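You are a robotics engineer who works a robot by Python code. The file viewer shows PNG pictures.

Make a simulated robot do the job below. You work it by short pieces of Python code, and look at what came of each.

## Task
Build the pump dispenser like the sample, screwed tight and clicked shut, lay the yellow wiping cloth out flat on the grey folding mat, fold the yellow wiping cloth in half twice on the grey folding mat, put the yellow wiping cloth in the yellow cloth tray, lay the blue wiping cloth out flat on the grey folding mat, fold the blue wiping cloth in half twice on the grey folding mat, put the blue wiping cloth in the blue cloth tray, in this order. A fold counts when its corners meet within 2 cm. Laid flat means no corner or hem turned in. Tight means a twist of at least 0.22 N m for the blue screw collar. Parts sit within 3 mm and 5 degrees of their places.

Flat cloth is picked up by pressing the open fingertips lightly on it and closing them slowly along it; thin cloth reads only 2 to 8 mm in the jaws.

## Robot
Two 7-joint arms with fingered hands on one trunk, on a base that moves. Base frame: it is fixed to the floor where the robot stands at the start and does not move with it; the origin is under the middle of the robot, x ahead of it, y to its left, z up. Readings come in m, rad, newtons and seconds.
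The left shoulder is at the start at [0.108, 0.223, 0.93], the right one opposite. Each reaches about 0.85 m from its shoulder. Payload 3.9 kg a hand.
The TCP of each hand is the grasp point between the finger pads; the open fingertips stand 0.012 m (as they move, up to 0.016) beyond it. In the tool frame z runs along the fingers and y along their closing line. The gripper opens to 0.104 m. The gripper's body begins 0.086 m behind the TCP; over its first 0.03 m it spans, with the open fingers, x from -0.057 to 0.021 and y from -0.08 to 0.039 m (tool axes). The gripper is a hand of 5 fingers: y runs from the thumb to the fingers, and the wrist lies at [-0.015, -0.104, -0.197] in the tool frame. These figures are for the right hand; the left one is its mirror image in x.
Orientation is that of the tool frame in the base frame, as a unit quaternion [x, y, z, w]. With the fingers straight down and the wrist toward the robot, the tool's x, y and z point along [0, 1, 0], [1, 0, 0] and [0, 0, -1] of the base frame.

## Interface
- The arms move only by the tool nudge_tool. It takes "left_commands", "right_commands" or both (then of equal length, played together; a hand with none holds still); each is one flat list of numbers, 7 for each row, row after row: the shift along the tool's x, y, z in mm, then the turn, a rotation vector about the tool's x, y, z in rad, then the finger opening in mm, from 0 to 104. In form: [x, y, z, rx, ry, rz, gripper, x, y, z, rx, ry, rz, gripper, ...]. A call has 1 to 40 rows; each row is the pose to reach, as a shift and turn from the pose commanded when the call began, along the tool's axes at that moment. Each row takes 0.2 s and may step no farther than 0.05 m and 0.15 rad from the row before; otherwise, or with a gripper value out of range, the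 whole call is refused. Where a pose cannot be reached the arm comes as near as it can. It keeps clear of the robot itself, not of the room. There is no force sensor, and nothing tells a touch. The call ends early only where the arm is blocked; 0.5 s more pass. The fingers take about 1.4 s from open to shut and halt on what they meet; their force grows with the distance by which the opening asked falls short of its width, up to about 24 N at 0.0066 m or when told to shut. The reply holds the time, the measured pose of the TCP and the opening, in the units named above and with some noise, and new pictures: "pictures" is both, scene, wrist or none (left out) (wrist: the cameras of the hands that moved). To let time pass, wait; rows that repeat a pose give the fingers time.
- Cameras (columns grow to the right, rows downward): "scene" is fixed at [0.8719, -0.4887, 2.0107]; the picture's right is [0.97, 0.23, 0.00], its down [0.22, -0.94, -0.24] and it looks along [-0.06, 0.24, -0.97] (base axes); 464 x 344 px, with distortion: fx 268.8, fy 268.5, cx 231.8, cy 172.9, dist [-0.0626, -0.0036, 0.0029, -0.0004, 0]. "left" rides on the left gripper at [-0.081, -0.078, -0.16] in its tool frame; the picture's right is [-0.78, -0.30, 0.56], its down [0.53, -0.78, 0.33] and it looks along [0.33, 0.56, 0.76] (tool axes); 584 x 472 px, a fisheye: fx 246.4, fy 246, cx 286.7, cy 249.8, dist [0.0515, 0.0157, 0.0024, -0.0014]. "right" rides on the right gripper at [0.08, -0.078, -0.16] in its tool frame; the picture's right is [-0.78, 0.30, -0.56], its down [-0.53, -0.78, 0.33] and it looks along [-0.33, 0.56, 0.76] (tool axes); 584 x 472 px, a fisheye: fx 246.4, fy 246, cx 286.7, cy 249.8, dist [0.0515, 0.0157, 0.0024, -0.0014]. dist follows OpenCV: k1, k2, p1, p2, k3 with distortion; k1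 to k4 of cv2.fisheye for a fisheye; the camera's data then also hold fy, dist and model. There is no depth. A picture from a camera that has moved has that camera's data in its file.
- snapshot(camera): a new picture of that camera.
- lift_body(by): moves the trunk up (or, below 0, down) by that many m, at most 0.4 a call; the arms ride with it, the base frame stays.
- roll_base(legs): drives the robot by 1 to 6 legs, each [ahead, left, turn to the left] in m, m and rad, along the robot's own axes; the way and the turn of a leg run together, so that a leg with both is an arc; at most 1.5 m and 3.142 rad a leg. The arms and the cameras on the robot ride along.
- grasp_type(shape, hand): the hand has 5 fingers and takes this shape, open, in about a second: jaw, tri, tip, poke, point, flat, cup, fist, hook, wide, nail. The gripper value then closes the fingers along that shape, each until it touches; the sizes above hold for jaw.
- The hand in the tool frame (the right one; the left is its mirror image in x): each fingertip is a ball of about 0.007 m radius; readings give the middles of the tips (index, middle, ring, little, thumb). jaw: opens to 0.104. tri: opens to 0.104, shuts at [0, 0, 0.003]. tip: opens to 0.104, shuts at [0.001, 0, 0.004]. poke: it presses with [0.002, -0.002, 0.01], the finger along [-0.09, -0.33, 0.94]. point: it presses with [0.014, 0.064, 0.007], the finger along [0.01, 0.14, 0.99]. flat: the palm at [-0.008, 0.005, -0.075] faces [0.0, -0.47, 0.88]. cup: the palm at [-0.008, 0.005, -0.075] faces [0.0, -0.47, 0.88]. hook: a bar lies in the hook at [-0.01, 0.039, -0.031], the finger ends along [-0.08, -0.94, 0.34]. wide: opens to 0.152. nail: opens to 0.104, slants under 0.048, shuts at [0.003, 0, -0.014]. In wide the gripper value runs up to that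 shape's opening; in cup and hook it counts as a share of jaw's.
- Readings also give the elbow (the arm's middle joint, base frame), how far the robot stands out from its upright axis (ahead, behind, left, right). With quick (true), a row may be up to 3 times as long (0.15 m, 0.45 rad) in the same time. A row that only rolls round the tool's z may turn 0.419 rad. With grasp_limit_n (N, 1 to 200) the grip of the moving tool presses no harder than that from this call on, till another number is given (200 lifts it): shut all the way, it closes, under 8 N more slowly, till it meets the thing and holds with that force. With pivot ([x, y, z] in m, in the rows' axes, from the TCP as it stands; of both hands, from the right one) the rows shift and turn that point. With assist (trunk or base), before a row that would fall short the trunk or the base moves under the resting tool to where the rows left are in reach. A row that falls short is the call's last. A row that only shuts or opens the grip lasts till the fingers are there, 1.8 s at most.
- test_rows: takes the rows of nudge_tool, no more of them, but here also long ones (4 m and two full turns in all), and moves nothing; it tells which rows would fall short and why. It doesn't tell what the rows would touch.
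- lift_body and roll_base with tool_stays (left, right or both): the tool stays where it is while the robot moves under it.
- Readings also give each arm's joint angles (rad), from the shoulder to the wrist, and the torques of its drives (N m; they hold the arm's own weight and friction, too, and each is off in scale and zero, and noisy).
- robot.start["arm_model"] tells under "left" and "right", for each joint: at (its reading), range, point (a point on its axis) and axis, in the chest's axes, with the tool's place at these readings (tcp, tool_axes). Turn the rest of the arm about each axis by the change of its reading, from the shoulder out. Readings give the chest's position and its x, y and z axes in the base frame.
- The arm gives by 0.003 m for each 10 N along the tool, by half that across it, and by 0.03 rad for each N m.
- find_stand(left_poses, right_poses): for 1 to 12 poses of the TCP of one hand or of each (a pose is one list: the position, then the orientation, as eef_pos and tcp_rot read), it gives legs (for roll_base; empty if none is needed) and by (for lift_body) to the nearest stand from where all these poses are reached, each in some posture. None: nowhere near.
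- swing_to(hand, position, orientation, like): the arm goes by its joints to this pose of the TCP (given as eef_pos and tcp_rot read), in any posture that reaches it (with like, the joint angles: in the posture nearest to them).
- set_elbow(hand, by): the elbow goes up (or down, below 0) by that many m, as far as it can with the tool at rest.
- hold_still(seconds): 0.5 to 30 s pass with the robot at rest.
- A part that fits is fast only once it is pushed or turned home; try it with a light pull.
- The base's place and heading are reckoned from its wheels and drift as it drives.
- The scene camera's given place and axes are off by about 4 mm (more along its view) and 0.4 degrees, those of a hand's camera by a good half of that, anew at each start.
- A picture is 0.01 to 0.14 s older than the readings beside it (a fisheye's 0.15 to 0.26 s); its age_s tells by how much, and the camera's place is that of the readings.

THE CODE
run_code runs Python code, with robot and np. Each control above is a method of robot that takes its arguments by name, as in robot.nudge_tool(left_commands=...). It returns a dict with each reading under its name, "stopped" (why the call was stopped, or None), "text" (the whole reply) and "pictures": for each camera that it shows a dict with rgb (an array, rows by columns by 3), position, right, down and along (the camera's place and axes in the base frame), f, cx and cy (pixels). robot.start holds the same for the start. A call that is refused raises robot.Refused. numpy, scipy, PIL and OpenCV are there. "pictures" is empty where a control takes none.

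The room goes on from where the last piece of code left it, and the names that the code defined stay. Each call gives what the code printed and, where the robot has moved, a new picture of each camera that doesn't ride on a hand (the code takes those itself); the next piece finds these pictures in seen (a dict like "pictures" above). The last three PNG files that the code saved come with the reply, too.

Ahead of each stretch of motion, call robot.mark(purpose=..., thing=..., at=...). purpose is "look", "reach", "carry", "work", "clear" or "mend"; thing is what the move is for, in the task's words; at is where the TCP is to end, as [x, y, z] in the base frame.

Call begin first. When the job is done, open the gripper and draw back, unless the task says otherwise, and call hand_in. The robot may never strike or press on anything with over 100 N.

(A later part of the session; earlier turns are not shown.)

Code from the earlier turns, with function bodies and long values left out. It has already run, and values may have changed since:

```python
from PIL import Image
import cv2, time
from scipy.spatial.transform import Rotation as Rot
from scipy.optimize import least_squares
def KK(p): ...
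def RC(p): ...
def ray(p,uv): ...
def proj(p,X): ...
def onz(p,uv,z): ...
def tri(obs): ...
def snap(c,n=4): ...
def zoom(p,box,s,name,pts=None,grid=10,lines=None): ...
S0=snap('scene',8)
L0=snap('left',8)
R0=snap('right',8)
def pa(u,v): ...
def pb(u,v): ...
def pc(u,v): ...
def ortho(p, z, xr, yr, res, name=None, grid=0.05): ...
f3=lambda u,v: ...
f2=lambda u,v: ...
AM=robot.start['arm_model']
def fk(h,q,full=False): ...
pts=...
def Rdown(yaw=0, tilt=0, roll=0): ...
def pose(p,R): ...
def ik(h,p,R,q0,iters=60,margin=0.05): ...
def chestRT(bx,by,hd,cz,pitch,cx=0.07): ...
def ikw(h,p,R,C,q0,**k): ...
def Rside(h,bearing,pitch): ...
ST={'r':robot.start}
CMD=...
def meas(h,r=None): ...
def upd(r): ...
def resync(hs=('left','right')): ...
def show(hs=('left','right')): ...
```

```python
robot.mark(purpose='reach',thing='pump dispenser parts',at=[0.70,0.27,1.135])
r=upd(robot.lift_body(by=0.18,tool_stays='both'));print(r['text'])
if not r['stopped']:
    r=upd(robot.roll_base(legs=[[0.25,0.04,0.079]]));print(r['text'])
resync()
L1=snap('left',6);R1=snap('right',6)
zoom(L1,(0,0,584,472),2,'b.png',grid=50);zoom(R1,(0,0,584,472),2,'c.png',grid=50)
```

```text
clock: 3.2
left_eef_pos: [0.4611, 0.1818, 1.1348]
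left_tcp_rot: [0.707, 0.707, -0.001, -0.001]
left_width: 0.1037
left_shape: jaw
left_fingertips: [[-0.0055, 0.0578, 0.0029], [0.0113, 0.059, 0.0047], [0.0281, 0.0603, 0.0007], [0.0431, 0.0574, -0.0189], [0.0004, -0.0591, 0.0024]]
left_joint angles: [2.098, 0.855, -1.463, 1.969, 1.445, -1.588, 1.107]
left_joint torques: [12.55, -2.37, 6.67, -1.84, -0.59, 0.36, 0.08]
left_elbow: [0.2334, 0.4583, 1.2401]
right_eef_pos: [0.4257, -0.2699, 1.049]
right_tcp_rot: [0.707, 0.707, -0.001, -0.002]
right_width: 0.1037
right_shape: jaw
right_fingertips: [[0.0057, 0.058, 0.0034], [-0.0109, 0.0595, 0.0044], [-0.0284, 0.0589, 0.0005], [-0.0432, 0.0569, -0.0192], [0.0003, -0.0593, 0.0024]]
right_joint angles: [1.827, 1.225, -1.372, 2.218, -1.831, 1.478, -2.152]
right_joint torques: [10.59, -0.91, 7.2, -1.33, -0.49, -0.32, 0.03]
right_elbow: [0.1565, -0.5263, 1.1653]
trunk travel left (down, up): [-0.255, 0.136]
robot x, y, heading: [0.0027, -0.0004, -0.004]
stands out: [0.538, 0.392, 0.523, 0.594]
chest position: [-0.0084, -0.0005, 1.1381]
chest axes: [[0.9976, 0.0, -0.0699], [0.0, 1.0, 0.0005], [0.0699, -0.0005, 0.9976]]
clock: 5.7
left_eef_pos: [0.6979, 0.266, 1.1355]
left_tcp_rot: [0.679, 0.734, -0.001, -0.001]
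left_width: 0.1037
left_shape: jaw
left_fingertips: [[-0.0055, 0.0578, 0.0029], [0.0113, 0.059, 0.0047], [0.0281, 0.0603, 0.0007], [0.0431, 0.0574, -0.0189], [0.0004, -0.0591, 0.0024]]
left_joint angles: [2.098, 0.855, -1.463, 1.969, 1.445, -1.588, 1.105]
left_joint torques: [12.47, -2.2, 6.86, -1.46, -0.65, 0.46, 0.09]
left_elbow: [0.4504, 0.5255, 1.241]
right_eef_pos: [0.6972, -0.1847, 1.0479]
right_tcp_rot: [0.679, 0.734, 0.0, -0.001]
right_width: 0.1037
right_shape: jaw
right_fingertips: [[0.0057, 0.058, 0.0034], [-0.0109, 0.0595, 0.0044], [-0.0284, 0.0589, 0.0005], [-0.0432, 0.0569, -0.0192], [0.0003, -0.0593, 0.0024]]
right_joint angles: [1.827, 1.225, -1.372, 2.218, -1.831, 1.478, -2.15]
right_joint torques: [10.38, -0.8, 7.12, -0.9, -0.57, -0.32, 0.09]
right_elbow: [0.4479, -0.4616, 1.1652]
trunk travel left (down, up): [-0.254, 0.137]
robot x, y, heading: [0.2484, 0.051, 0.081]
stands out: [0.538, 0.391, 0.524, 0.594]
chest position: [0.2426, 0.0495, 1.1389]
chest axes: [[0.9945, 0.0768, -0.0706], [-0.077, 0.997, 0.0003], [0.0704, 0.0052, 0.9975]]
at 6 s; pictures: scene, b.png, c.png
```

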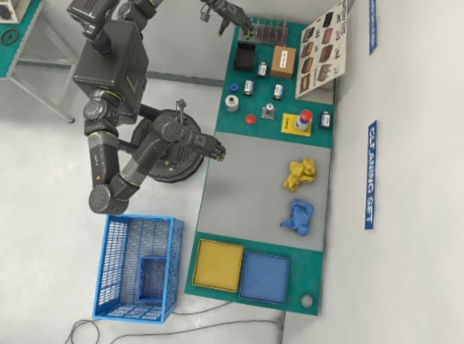

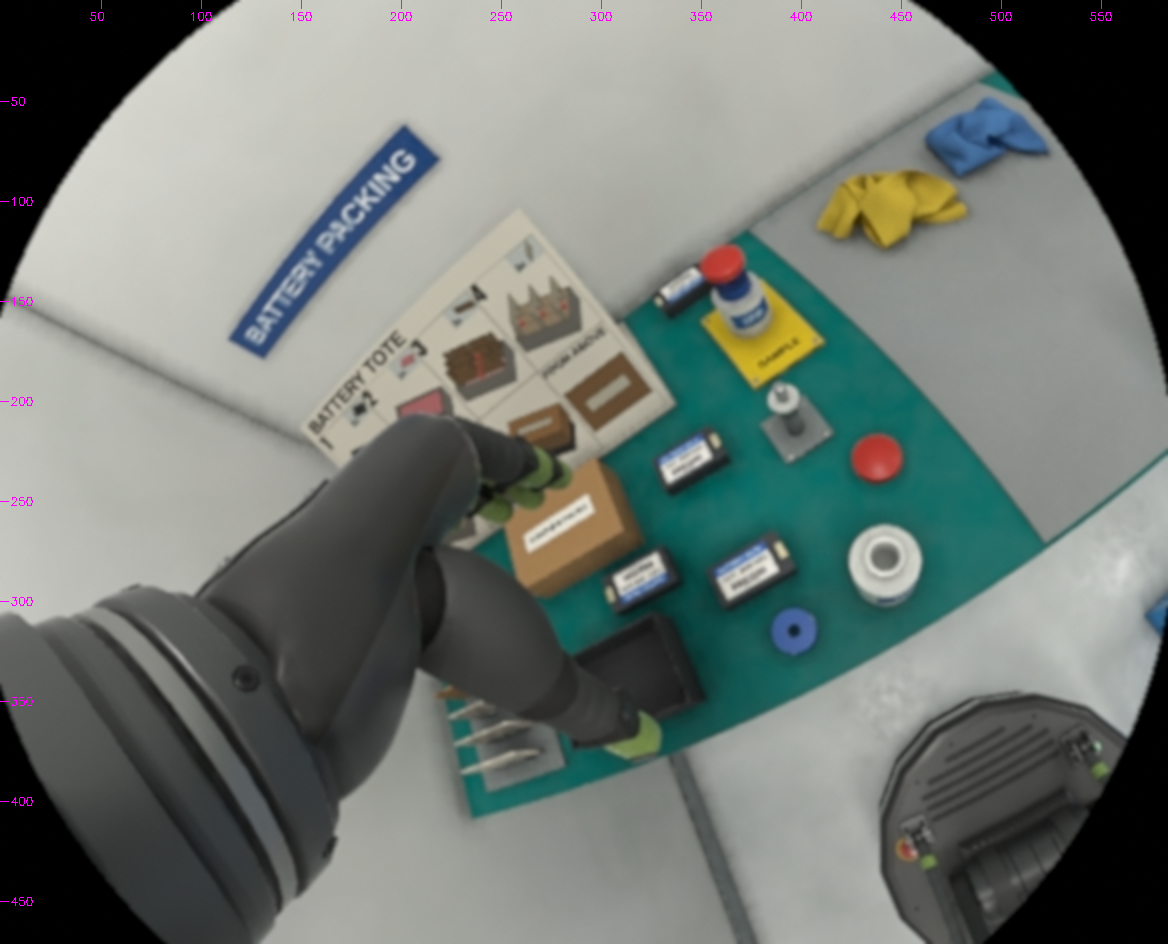

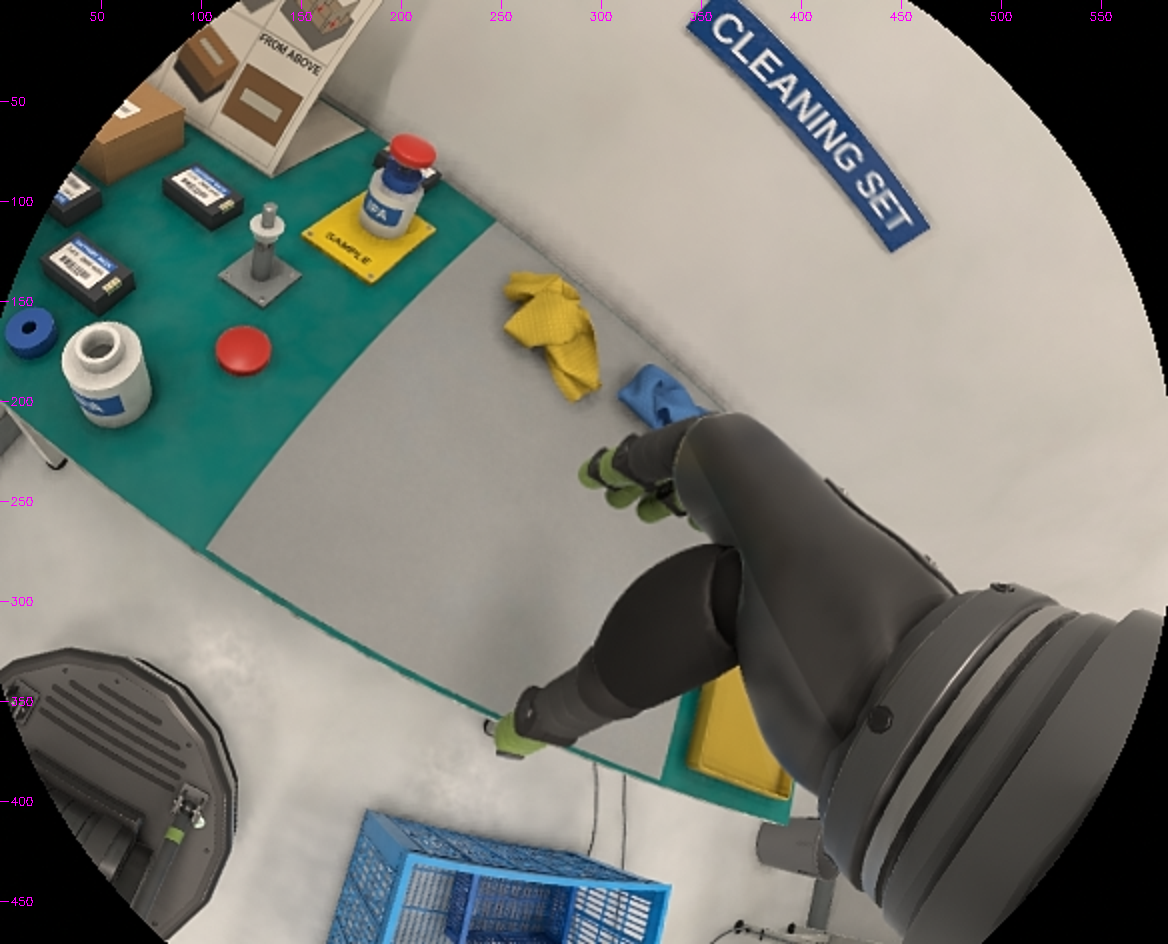

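```python
from scipy.spatial.transform import Slerp
def curC():
    r=ST['r'];return np.array(r['chest axes']).T,np.array(r['chest position'])
def seg(a,b,n,ease=True):
    # a,b = (p,R,g); n rows
    out=[];rv=Rot.from_matrix(b[1]@a[1].T).as_rotvec()
    for i in range(1,n+1):
        s=i/n
        if ease and n>3: s=0.5*s+0.5*(3*s*s-2*s**3)
        out.append((np.array(a[0])+(np.array(b[0])-a[0])*s,Rot.from_rotvec(rv*s).as_matrix()@a[1],a[2]+(b[2]-a[2])*s))
    return out
def nrows(a,b,v=0.035,w=0.11):
    return int(max(1,np.ceil(np.linalg.norm(np.array(b[0])-a[0])/v),np.ceil(np.linalg.norm(Rot.from_matrix(b[1]@a[1].T).as_rotvec())/w)))
def path(h,wps,v=0.035,w=0.11,start=None):
    # wps: (p,R,g[,n]); None keeps the value
    a=tuple(start or CMD[h]);out=[]
    for wp in wps:
        b=(a[0] if wp[0] is None else np.array(wp[0],float),a[1] if wp[1] is None else wp[1],a[2] if wp[2] is None else wp[2])
        n=wp[3] if len(wp)>3 else nrows(a,b,v,w)
        out+=seg(a,b,n);a=b
    return out
def rows(h,pl,base=None):
    p0,R0_=(base or CMD[h])[:2];o=[]
    for p,R,g in pl: o+=list((R0_.T@(p-p0))*1e3)+list(Rot.from_matrix(R0_.T@R).as_rotvec())+[float(g)]
    return [round(float(x),4) for x in o]
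def pad(d):
    n=max(len(v) for v in d.values());return {h:v+[v[-1]]*(n-len(v)) for h,v in d.items()}
def test(left=None,right=None):
    d=pad({h:v for h,v in (('left',left),('right',right)) if v})
    n=len(next(iter(d.values())))
    if n>40:
        idx=np.unique(np.linspace(0,n-1,40).round().astype(int));d={h:[v[i] for i in idx] for h,v in d.items()}
    t=robot.test_rows(**{h+'_commands':rows(h,v) for h,v in d.items()})['text'];print(t);return t
def go(left=None,right=None,quiet=False,**kw):
    d=pad({h:v for h,v in (('left',left),('right',right)) if v});n=len(next(iter(d.values())))
    for i in range(0,n,40):
        r=upd(robot.nudge_tool(**{h+'_commands':rows(h,v[i:i+40]) for h,v in d.items()},**kw))
        for h,v in d.items(): CMD[h]=list(v[i:i+40][-1])
        if r['stopped']:
            print(r['text']);resync(list(d));break
    if not quiet: show(list(d))
    return r
pl=path('left',[([0.895,0.145,0.965],Rdown(-45),60)])
pr=path('right',[([0.72,0.02,0.895],Rside('right',90,22),104)])
print(len(pl),len(pr))
test(pl+path('left',[([0.903,0.139,0.875],None,40)],start=pl[-1]),pr+path('right',[([0.72,0.136,0.845],None,104)],start=pr[-1]))
q=ST['r']['left_joint angles'];print(fk('left',q)[0]@curC()[0].T+curC()[1])
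print(ikw('left',[0.903,0.139,0.875],Rdown(-45),curC(),[1.2,0.8,-1,1.5,1,-1,0.5]))
zoom(R1,(0,55,230,220),5,'c.png');zoom(L1,(340,115,480,335),5,'b.png')
```

```text
9 11
every row is in reach
left fingertips at the last pose, as now bent (base frame): [[0.939, 0.094, 0.874], [0.951, 0.105, 0.873], [0.964, 0.116, 0.877], [0.972, 0.129, 0.896], [0.86, 0.181, 0.875]]
right fingertips at the last pose, as now bent (base frame): [[0.776, 0.14, 0.851], [0.777, 0.135, 0.835], [0.777, 0.125, 0.821], [0.775, 0.102, 0.814], [0.659, 0.137, 0.846]]
[0.6953 0.2663 1.1369]
(array([ 1.3551,  0.2396, -1.1624,  0.9173,  1.3268, -1.0379, -0.3029]), np.float64(1.5242289527984511e-05), array([0.5691, 0.3589, 1.0535]))
at 6 s; pictures: scene, c.png, b.png
```

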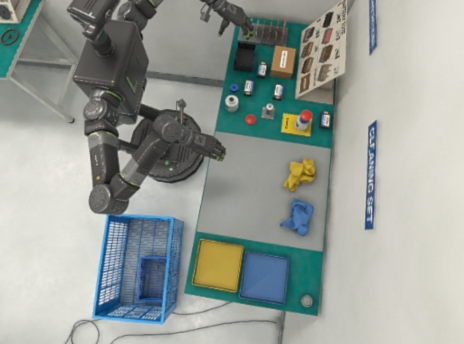

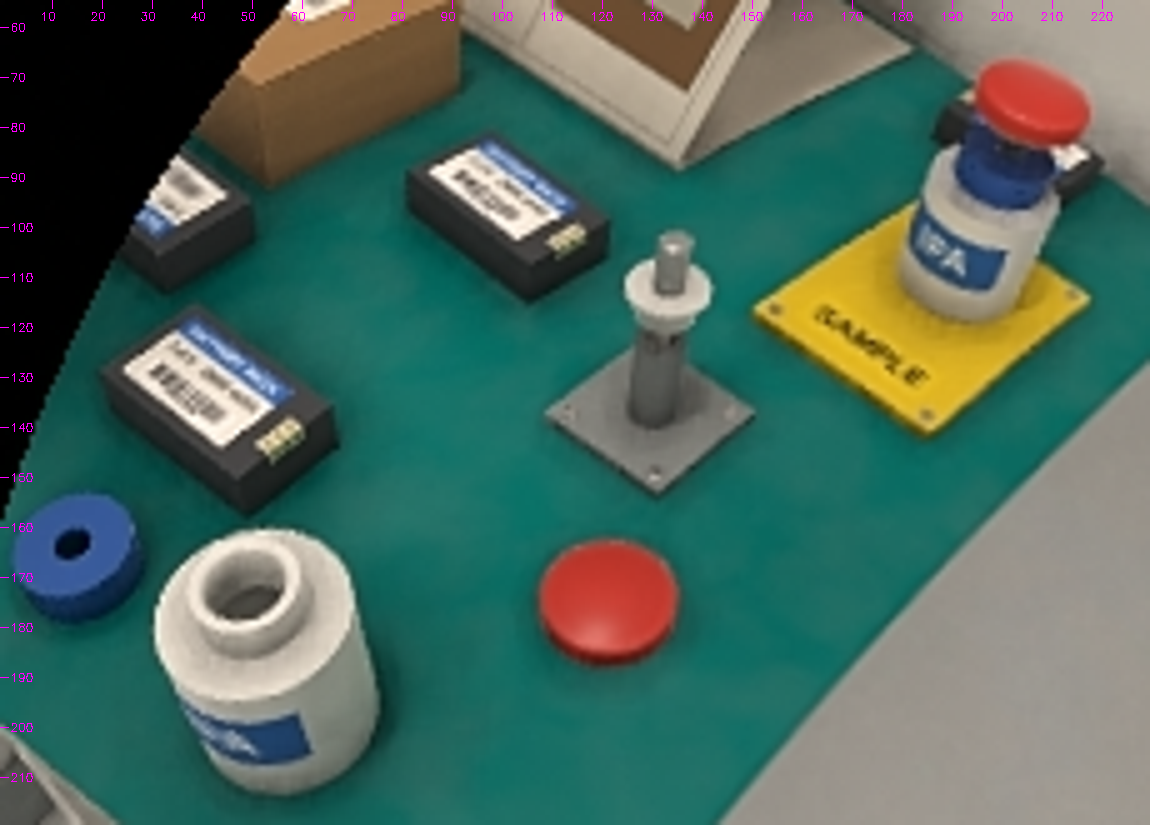

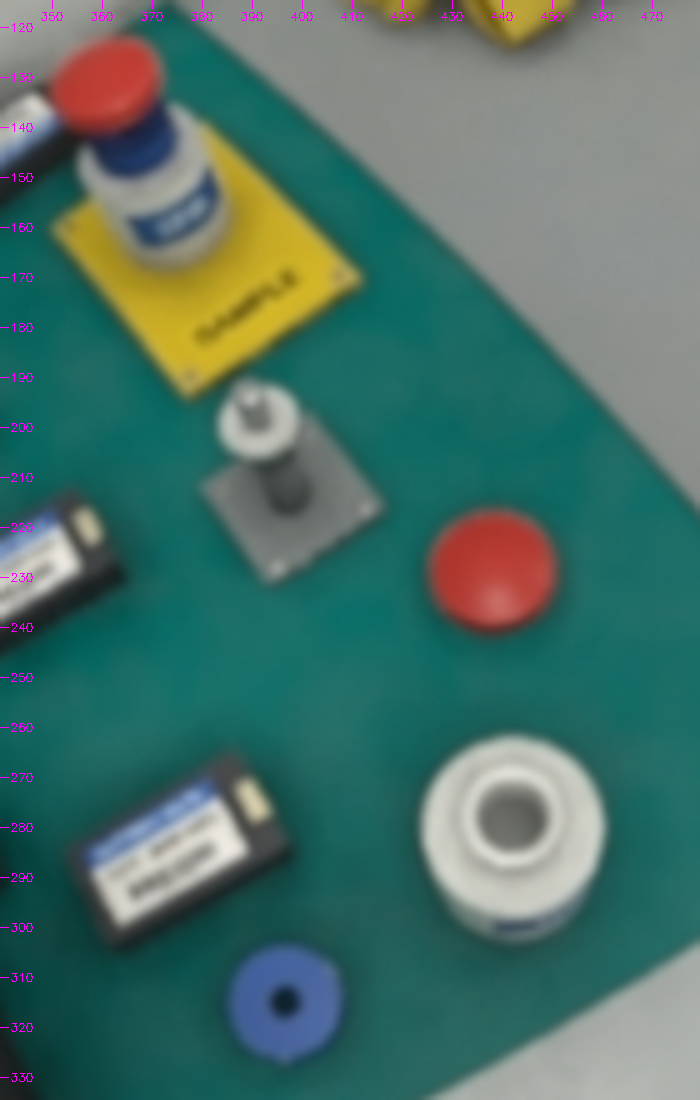

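```python
robot.mark(purpose='reach',thing='pump insert and bottle',at=[0.895,0.145,0.965])
r=upd(robot.grasp_type(shape='tri',hand='left'));print(r['left_fingertips'])
pl=path('left',[([0.895,0.145,0.965],Rdown(-45),50,11)])
r=go(pl,pr);print(r['left_fingertips'])
L2=snap('left',6);R2=snap('right',6)
zoom(L2,(0,0,584,472),2,'b.png',grid=50);zoom(R2,(0,0,584,472),2,'c.png',grid=50)
```

```text
[[-0.0075, 0.0582, 0.0038], [0.0093, 0.0585, 0.0039], [0.0246, -0.0074, -0.0516], [0.0374, -0.0095, -0.0564], [0.0004, -0.0591, 0.0024]]
left [0.896  0.1458 0.9682] err mm [1.  0.8 3.2] rot [-0.001  0.002 -0.001] w 0.0491 q [ 1.63  0.33 -1.44  1.02  1.62 -1.04 -0.2 ] tau [19.86, 0.26, 6.76, 0.92, 0.18, 0.78, 0.15] elb [0.5716, 0.3867, 1.1345]
right [0.7201 0.0199 0.897 ] err mm [ 0.1 -0.1  2. ] rot [-0.005  0.004 -0.001] w 0.1037 q [ 0.76  0.98 -1.12  2.05 -2.72  0.3  -1.18] tau [11.06, 5.35, 7.03, 3.6, -0.22, -0.91, 0.01] elb [0.45, -0.4198, 0.9913]
t 10.2 base [0.2484, 0.051, 0.081] chest [0.2435, 0.0483, 1.1392]
[[-0.0086, 0.0323, 0.0048], [0.009, 0.0322, 0.0048], [0.0244, -0.0077, -0.055], [0.0356, -0.0081, -0.0616], [-0.0001, -0.0331, 0.0033]]
at 10 s; pictures: scene, b.png, c.png
```

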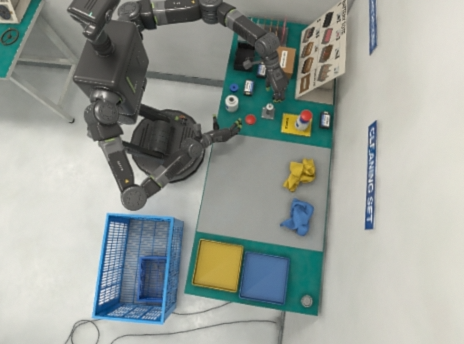

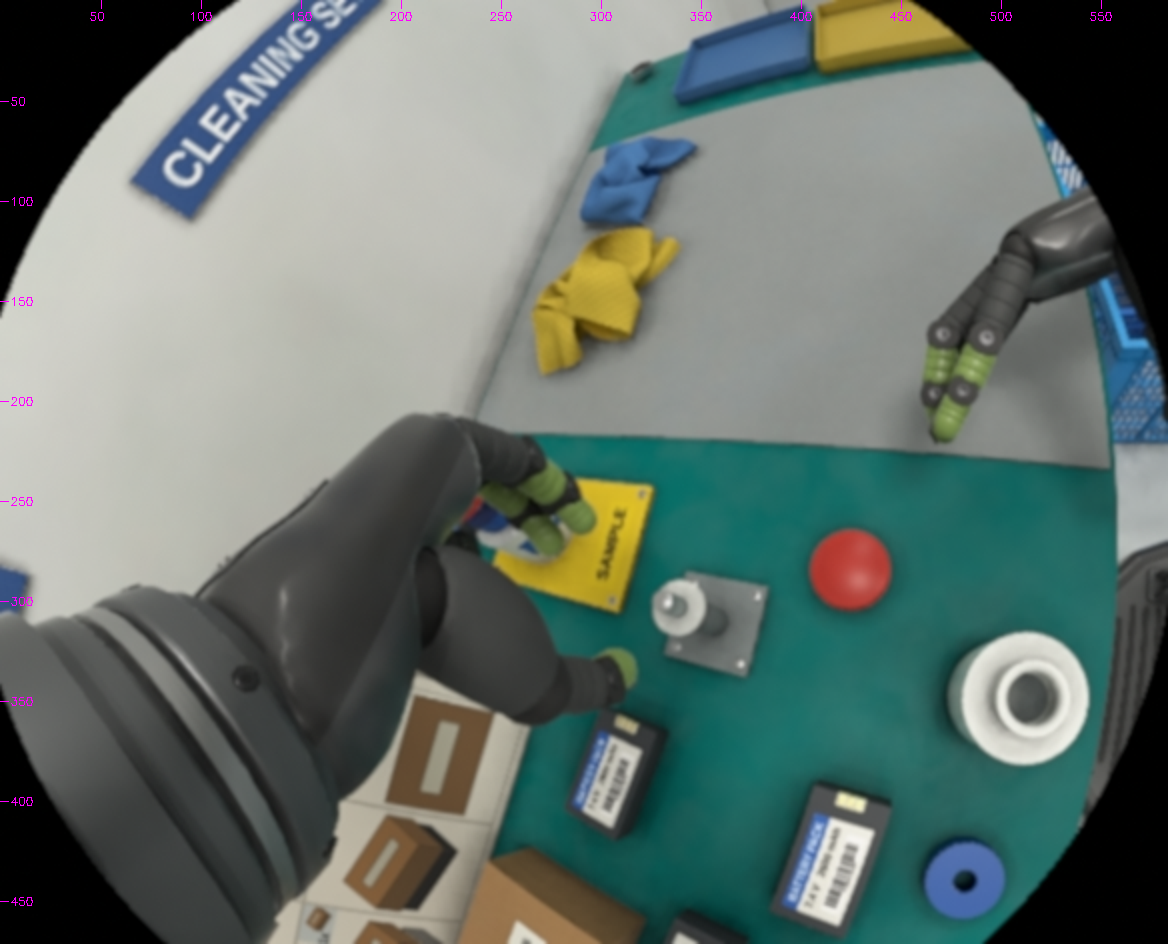

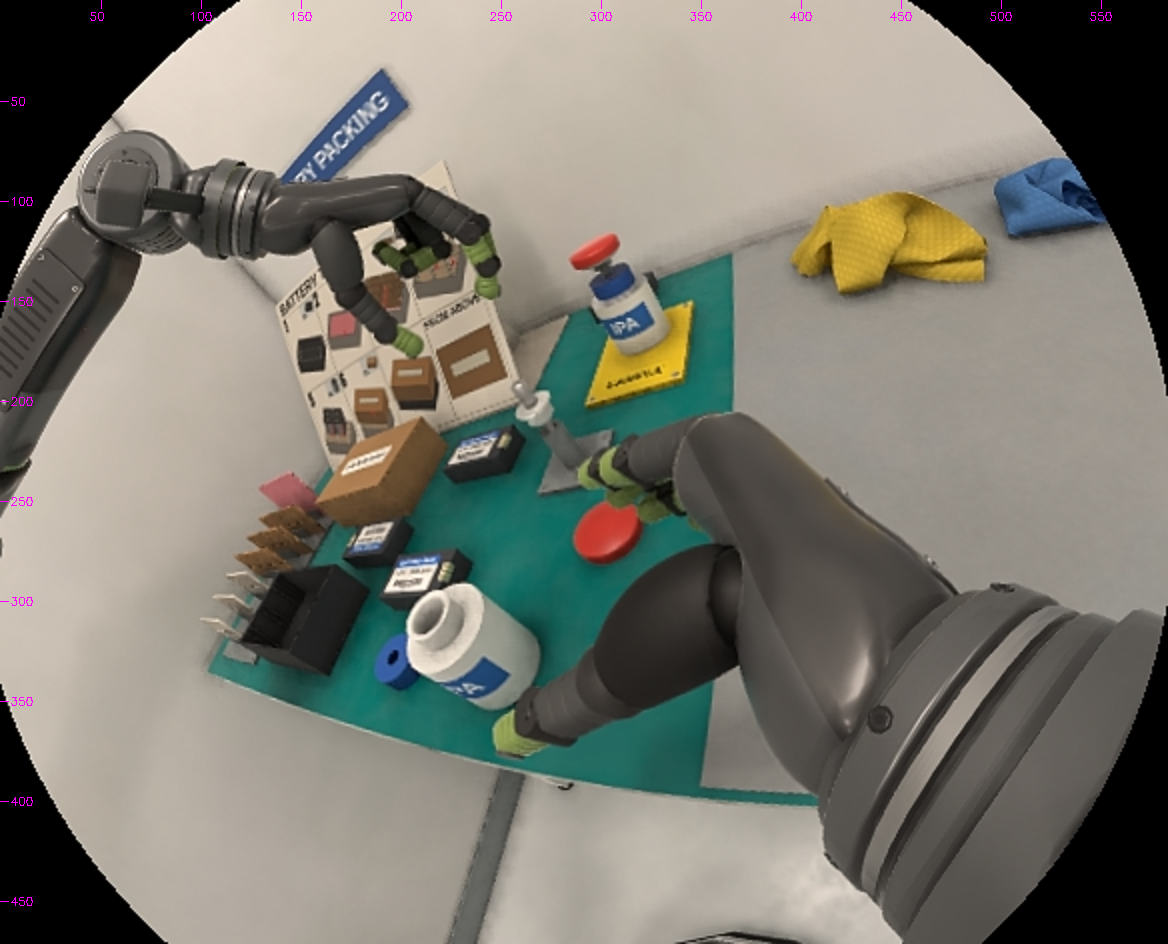

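```python
zoom(L2,(250,220,450,350),6,'a.png');zoom(R2,(180,105,380,290),6,'b.png');zoom(R2,(175,270,290,385),9,'c.png')
```

```text
at 10 s; pictures: a.png, b.png, c.png
```

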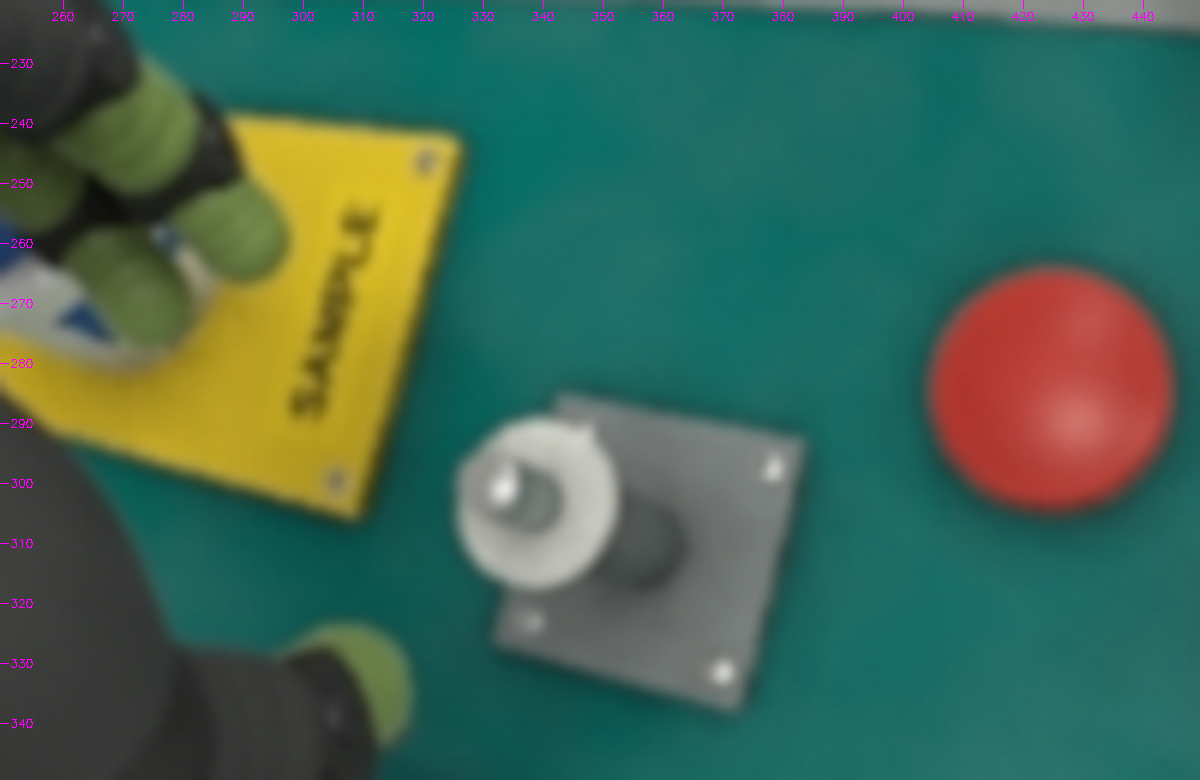

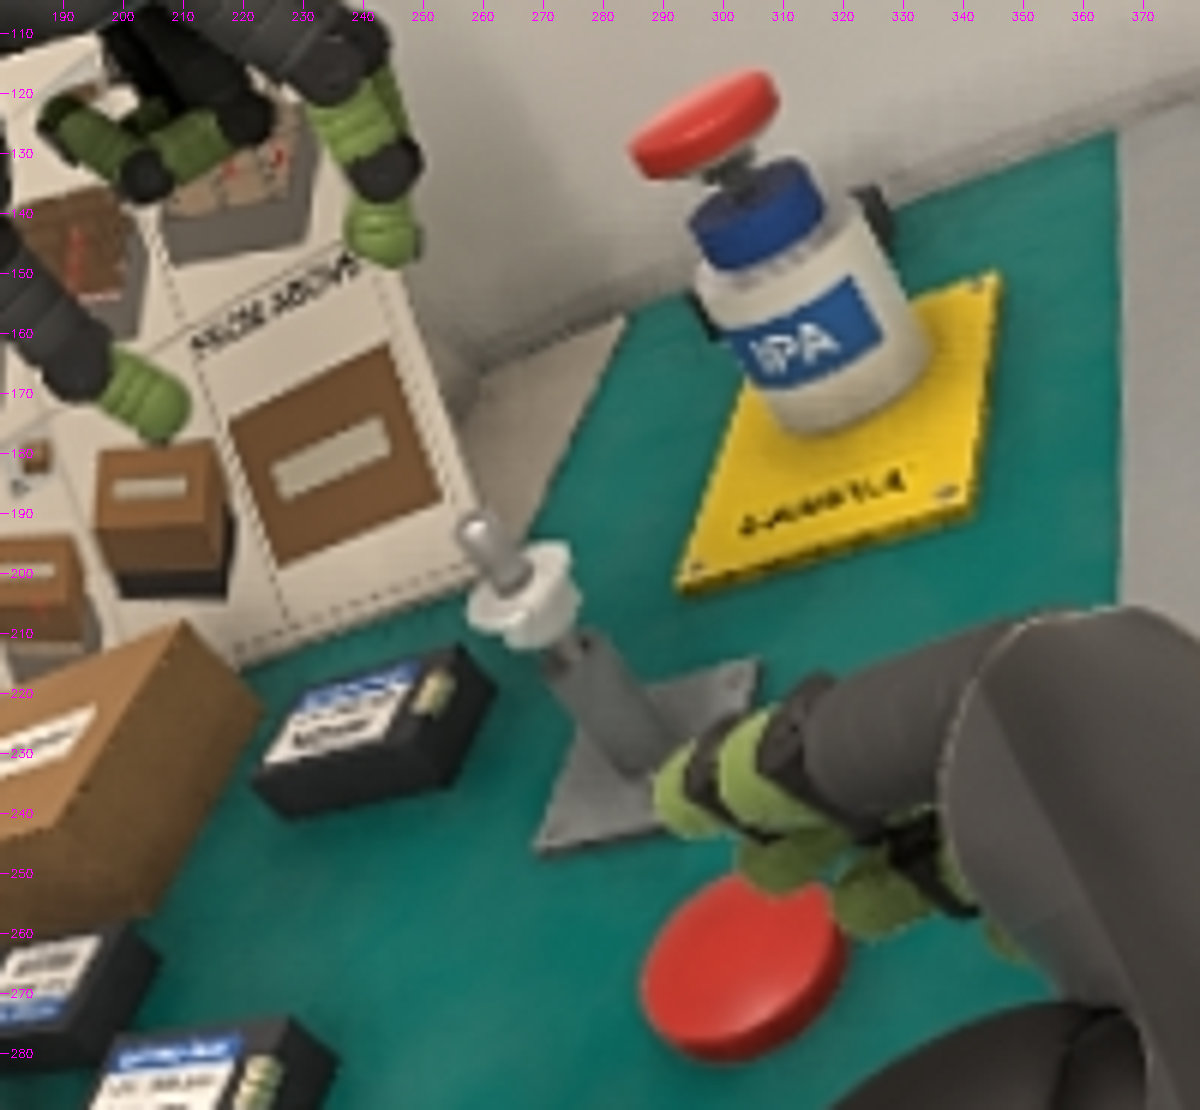

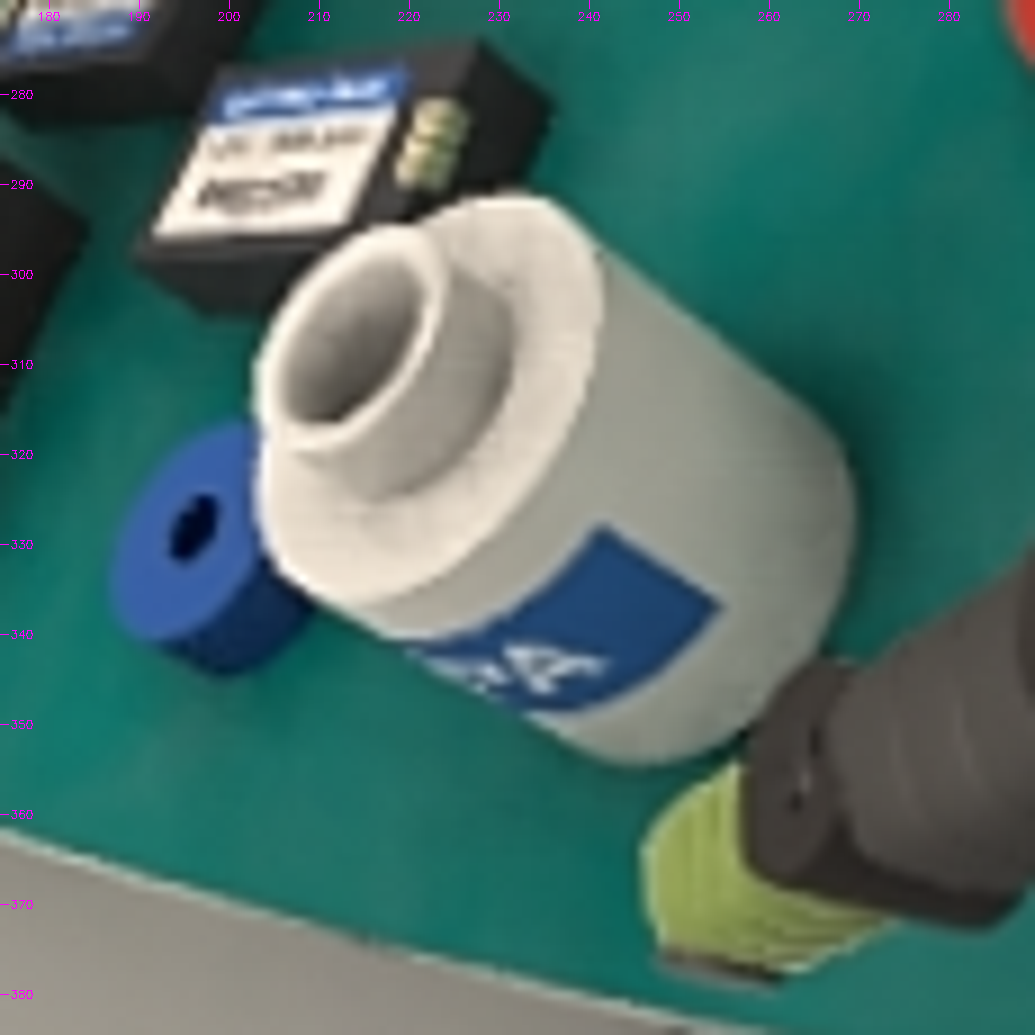

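```python
zoom(L2,(440,295,570,470),6,'a.png');zoom(L2,(440,150,570,250),8,'b.png');zoom(R2,(275,105,355,210),10,'c.png')
```

```text
at 10 s; pictures: a.png, b.png, c.png
```

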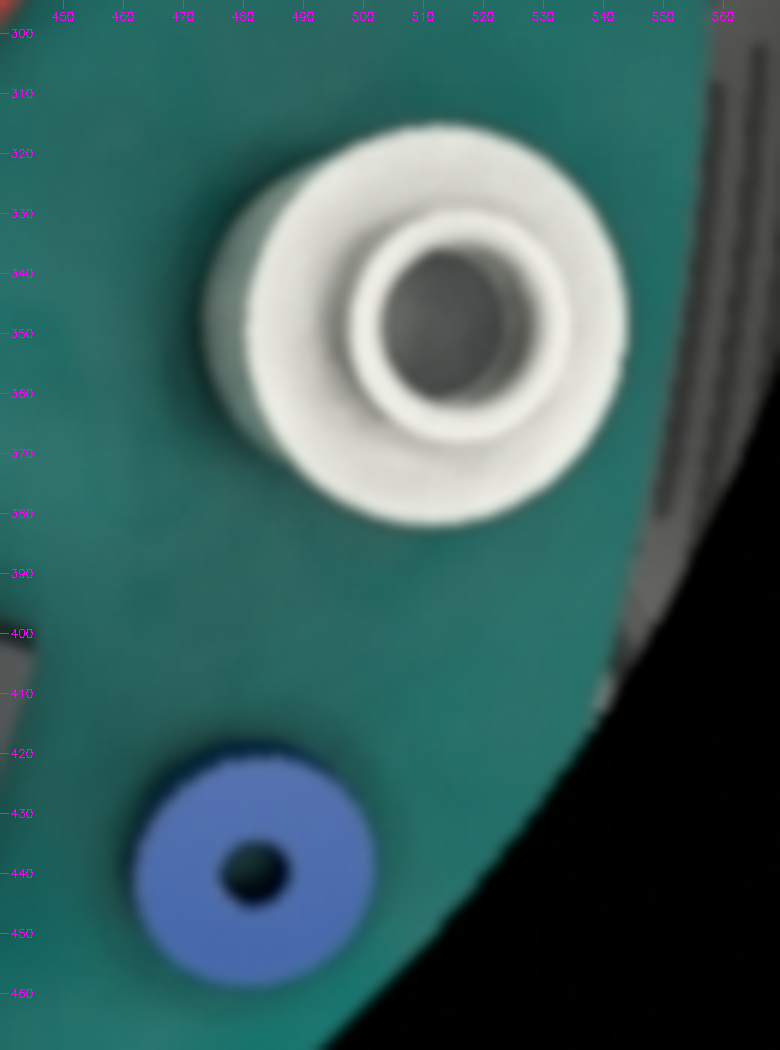

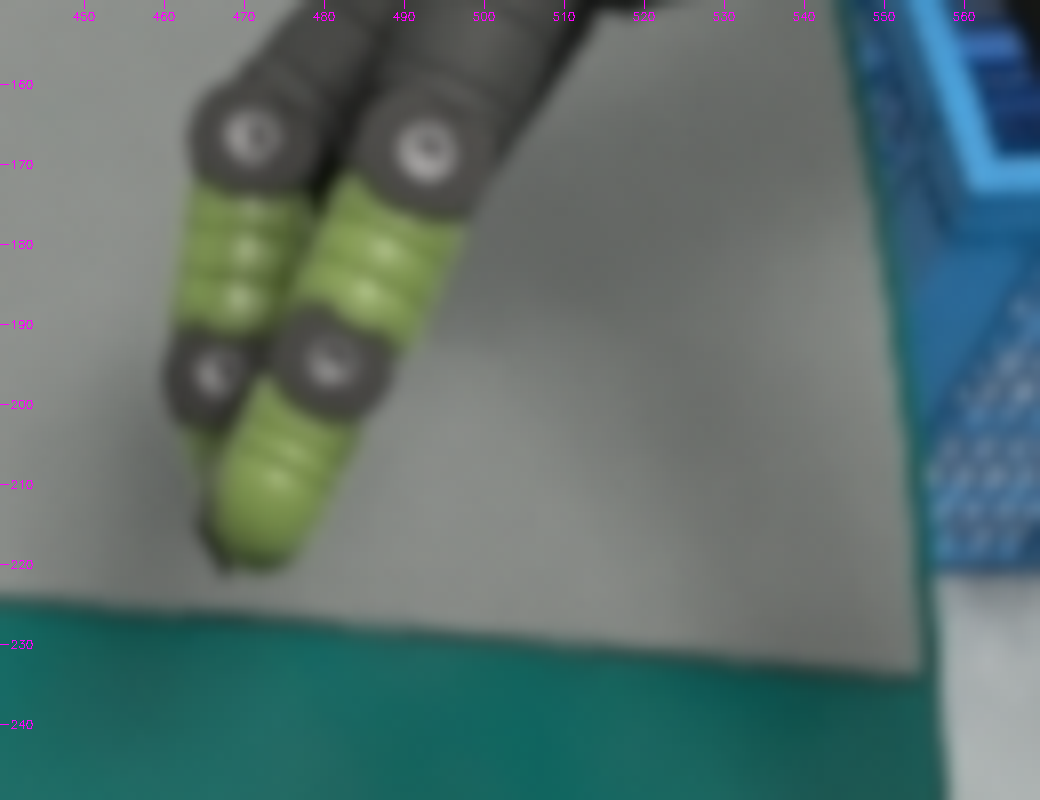

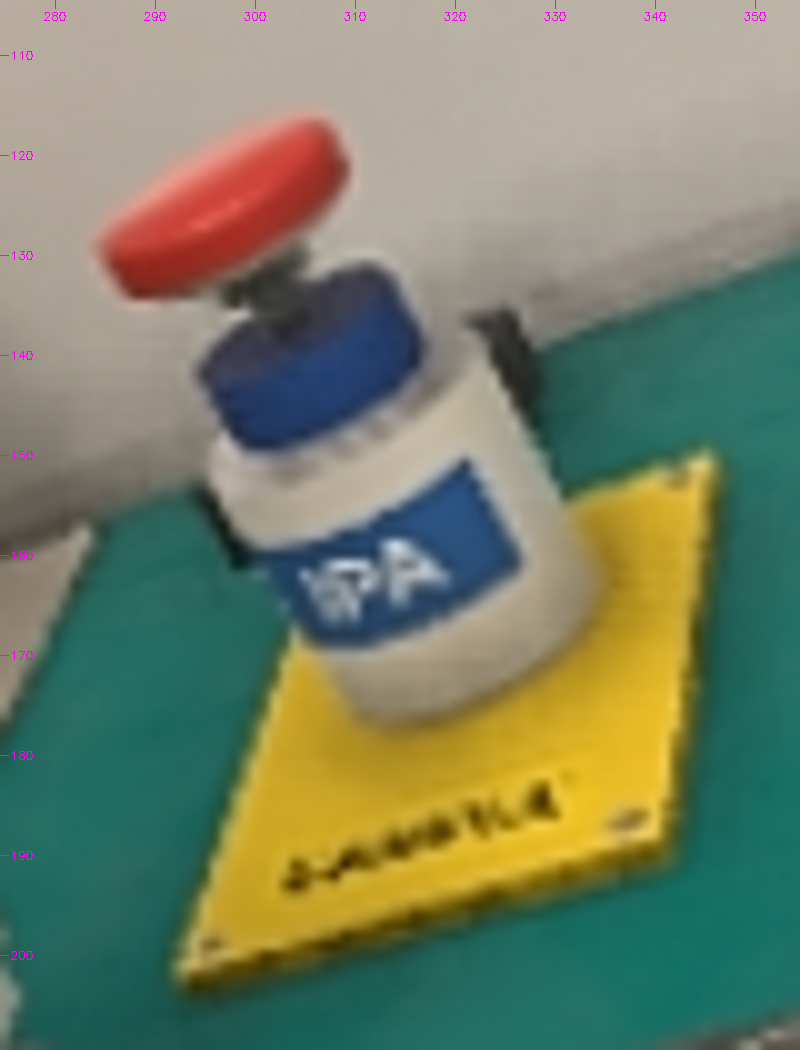

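```python
def Z(x0,y0,s): return lambda u,v: np.array([x0+u/s-.5,y0+v/s-.5])
zL1=Z(340,115,5);zR1=Z(0,55,5);zL2a=Z(250,220,6);zL2b=Z(440,295,6);zL2c=Z(440,150,8);zR2a=Z(180,105,6);zR2b=Z(175,270,9);zR2c=Z(275,105,10)
PIC={'S0':(S0,'scene',0),'L0':(L0,'left',0),'R0':(R0,'right',0),'L1':(L1,'left',1),'R1':(R1,'right',1),'L2':(L2,'left',1),'R2':(R2,'right',1)}
OBS=[]
def ob(pt,pic,uv,s=0.5): OBS.append((pt,pic,np.array(uv,float),s))
for k,(a,b,c) in pts.items() if isinstance(pts,dict) else []: pass
pts0={
'matNL':((50,640),(1100,712),(605,818)),
'matFL':((1090,795),(376,86),(1173,321)),
'collar':((216,246),(420,1033),(173,399)),
'neck':((193,354),(579,758),(402,377)),
'plNR':((637,652),(534,326),(917,410)),
'plFR':((905,688),(392,200),(1044,323)),
'plNL':((658,477),None,(749,302)),
'stNL':((476,425),(425,640),(582,358)),
'stNR':((461,520),(540,543),(691,420)),
'stFR':((572,535),(470,468),(764,374))}
for k,(a,b,c) in pts0.items():
    ob(k,'S0',pa(*a),0.4);ob(k,'R0',pc(*c),0.5)
    if b: ob(k,'L0',pb(*b),0.6)
for k,v in {'collar':(285,1002),'neck':(512,816),'plNR':(365,283),'plNL':(187,401),'stNL':(270,585),'stNR':(387,508),'scNR':(339,275),'scNL':(190,377),'ssNR':(366,509),'ssNL':(277,568),'flange':(258,420)}.items(): ob(k,'L1',zL1(*v),0.5)
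for k,v in {'collar':(72,543),'neck':(245,588),'plNR':(930,432),'plNL':(754,307),'plFR':(1091,296),'stNL':(544,412),'stNR':(657,491),'stFR':(757,412),'scNR':(927,414),'scNL':(776,309),'ssNR':(656,476),'ssNL':(567,412),'flange':(668,287)}.items(): ob(k,'R1',zR1(*v),0.4)
for k,v in {'plNR':(464,136),'plNL':(360,520),'stNR':(806,438),'stNL':(742,713),'stFR':(558,392),'scNR':(425,162),'scNL':(336,481),'ssNR':(773,468),'ssNL':(722,672),'flange':(537,503)}.items(): ob(k,'L2',zL2a(*v),0.5)
ob('neck','L2',zL2b(459,326),0.3);ob('collar','L2',zL2b(255,873),0.3);ob('matNL','L2',zL2c(922,675),0.6)
ob('neck','R2',zR2b(350,337),0.3);ob('collar','R2',zR2b(194,528),0.4)
for k,v in {'plNL':(172,972),'plNR':(674,838),'plFR':(714,447),'scNL':(208,948),'scNR':(625,822)}.items(): ob(k,'R2',zR2c(*v),0.5)
ob('matFL','R2',zR2a(1116,129),0.5);ob('stNL','R2',zR2a(534,850),0.5);ob('stFR','R2',zR2a(758,658),0.5);ob('flange','R2',zR2a(519,587),0.7)
ob('matNL','R2',f2(700,786),0.7);ob('matNL','R1',f2(205,548),0.7);ob('matFL','R1',f2(497,220),0.7);ob('matNL','L1',f2(1045,543),0.8);ob('matFL','L1',f2(749,230),0.8)
r=ST['r']
def tipw(h,i,r=None):
    r=r or ST['r'];p,R=meas(h,r);return p+R@np.array(r[h+'_fingertips'][i])
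FIX=[(tipw('left',0),'R2',zR2a(383,232),1.0),(tipw('left',4),'R2',zR2a(155,405),1.0),(tipw('right',0),'R2',zR2a(697,792),1.0),
(tipw('left',0),'L2',zL2a(243,237),0.8),(tipw('left',1),'L2',zL2a(150,303),0.8),(tipw('left',4),'L2',zL2a(355,685),1.2),(tipw('right',0),'L2',zL2c(262,520),1.2)]
def corr(p,d,b=None):
    q=dict(p);R=RC(p);pos=p['position']+R@d[:3];R=R@Rot.from_rotvec(d[3:]).as_matrix()
    if b is not None:
        Rz=Rot.from_rotvec([0,0,b[2]]).as_matrix();pos=Rz@pos+[b[0],b[1],0];R=Rz@R
    q['position']=pos;q['right'],q['down'],q['along']=R.T;return q
def BA(verbose=True):
    names=sorted({o[0] for o in OBS});pn=list(PIC)
    X0=[tri([(PIC[o[1]][0],o[2]) for o in OBS if o[0]==n])[0] for n in names]
    def cams(x):
        M={'scene':x[0:6],'left':x[6:12],'right':x[12:18]};out={}
        for i,k in enumerate(pn):
            p,c,b=PIC[k];out[k]=corr(p,M[c]+x[21+6*i:27+6*i],x[18:21] if (b==0 and c!='scene') else None)
        return out
    n0=21+6*len(pn)
    sig=np.r_[[.005,.005,.008,.007,.007,.007],[.0025]*3,[.0045]*3,[.0025]*3,[.0045]*3,[.003,.003,.005],np.tile([.0004]*3+[.001]*3,len(pn))]
    def res(x):
        C=cams(x);X=x[n0:].reshape(-1,3);o=[x[:n0]/sig]
        for n,k,uv,s in OBS:o.append((proj(C[k],X[names.index(n)])[0]-uv)/s)
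        for Xf,k,uv,s in FIX:o.append((proj(C[k],Xf)[0]-uv)/s)
        return np.concatenate(o)
    s=least_squares(res,np.r_[np.zeros(n0),np.ravel(X0)],loss='soft_l1',x_scale=0.003)
    x=s.x;MOUNT.update({'scene':x[0:6],'left':x[6:12],'right':x[12:18]})
    PT=dict(zip(names,x[n0:].reshape(-1,3)))
    if verbose:
        print(MOUNT,x[18:21],'rms',np.sqrt(np.mean(s.fun**2)));C=cams(x)
        for n in names: print(n,PT[n])
        for Xf,k,uv,s_ in FIX: print(k,proj(C[k],Xf)[0]-uv)
        rr=s.fun[n0:].reshape(-1,2)
        print([(o[0],o[1],np.round(e,1)) for o,e in zip(OBS,rr) if np.abs(e).max()>2])
    return PT,cams(x)
MOUNT={}
PT,CAM=BA()
```

```text
{'scene': array([-0.0009,  0.0017,  0.0024, -0.0028, -0.0062,  0.0056]), 'left': array([-0.0013, -0.0001,  0.001 ,  0.0032,  0.004 ,  0.0011]), 'right': array([-0.0013, -0.0011, -0.0021,  0.0004, -0.0008, -0.0013])} [-0.0022 -0.0005 -0.0004] rms 0.533681730102012
collar [0.7031 0.2322 0.8184]
flange [0.8978 0.1372 0.8711]
matFL [1.2252 0.0259 0.8021]
matNL [ 0.6679 -0.0138  0.8044]
neck [0.7157 0.1324 0.8745]
plFR [1.1187 0.0621 0.8071]
plNL [0.9698 0.1523 0.8079]
plNR [0.9766 0.0513 0.8067]
scNL [0.9792 0.1459 0.8072]
scNR [0.9846 0.0604 0.8079]
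ssNL [0.8712 0.158  0.8071]
ssNR [0.8752 0.1122 0.805 ]
stFR [0.9296 0.1093 0.8058]
stNL [0.8651 0.1645 0.8062]
stNR [0.8689 0.1047 0.8078]
R2 [0.827  0.2928]
R2 [ 0.1406 -0.6647]
R2 [0.5766 0.792 ]
L2 [-0.0495 -0.3126]
L2 [-0.2636 -0.7176]
L2 [-1.7415  0.9281]
L2 [ 1.3946 -1.511 ]
[('plNR', 'R1', array([0.4, 2.3]))]
at 10 s; pictures: none, as the robot has not moved
```

```python
def circ(c,r,z=None,n=48):
    t=np.linspace(0,2*np.pi,n+1);return np.c_[c[0]+r*np.cos(t),c[1]+r*np.sin(t),np.full(n+1,c[2] if z is None else z)]
def onaxis(p,uv,c):
    # height and miss distance where the ray passes the vertical axis at c
    d=ray(p,uv)[0];o=p['position'];t=((np.array(c[:2])-o[:2])@d[:2])/(d[:2]@d[:2]);X=o+t*d;return X[2],np.linalg.norm(X[:2]-c[:2])
def cs(c,n=5): return corr(snap(c,n),MOUNT[c])
l2,r2=CAM['L2'],CAM['R2']
B=PT['neck'].copy();CO=PT['collar'].copy();FL=PT['flange'].copy()
rad=lambda p,uvs,z: [np.linalg.norm(onz(p,uvs[i],z)-onz(p,uvs[i+1],z))/2 for i in range(0,len(uvs),2)]
print('neck in',rad(l2,[zL2b(459,243),zL2b(459,408)],B[2]),'out',rad(l2,[zL2b(460,208),zL2b(460,443)],B[2]),'body',rad(l2,[zL2b(440,124),zL2b(432,526)],0.861))
print('collar',rad(l2,[zL2b(134,875),zL2b(376,870)],CO[2]),'hole',rad(l2,[zL2b(220,873),zL2b(291,872)],CO[2]))
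print('flange',rad(l2,[zL2a(540,417),zL2a(535,589)],FL[2]),'stem',rad(l2,[zL2a(530,466),zL2a(527,535)],FL[2]))
print('stem top',onaxis(r2,zR2a(470,524),FL),onaxis(CAM['R1'],zR1(677,240),FL),'body bottom',onaxis(r2,zR2a(548,622),FL),'stand top',onaxis(r2,zR2a(567,650),FL))
RD=onz(l2,zL2a(1051,388),0.814);print('red',RD,rad(l2,[zL2a(928,388),zL2a(1174,388)],0.814))
SP=tri([(r2,zR2c(215,190)),(CAM['L1'],zL1(105,84)),(CAM['R1'],zR1(1033,97))]);print('sample',SP);SP=SP[0]
lines=[circ(B,.011),circ(B,.016),circ(B,.016,.861),circ(B,.03,.861),circ(B,.03,.803),circ(CO,.021),circ(CO,.021,.803),circ(FL,.015),circ(FL,.005,.891),circ(RD,.025,.814),circ(RD,.025,.803)]
zoom(r2,(175,180,330,370),6,'a.png',lines=lines)
zoom(r2,(275,105,355,210),10,'b.png',lines=[circ(SP,.025),circ(SP,.025,SP[2]-.011),circ(SP,.021,.884),circ(SP,.021,.869),circ(SP,.03,.865),circ(SP,.03,.807)])
zoom(CAM['R1'],(0,85,160,220),7,'c.png',lines=lines)
```

```text
neck in [np.float64(0.011875954340096985)] out [np.float64(0.01692225017614642)] body [np.float64(0.030628552805652187)]
collar [np.float64(0.021545959039658728)] hole [np.float64(0.00631695259207975)]
flange [np.float64(0.016228730684174686)] stem [np.float64(0.006526692622851504)]
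stem top (np.float64(0.8922110065807085), np.float64(0.0006505774894965398)) (np.float64(0.893381201530326), np.float64(0.0002605870923168005)) body bottom (np.float64(0.856963999071966), np.float64(0.0001307195179116679)) stand top (np.float64(0.8469212399492709), np.float64(0.0006489353727340819))
red [0.82   0.0829 0.814 ] [np.float64(0.025319194290803117)]
sample (array([1.0632, 0.1089, 0.9156]), [array([-0.2,  0.6]), array([ 0. , -0.5]), array([ 0., -0.])])
at 10 s; pictures: a.png, b.png, c.png
```

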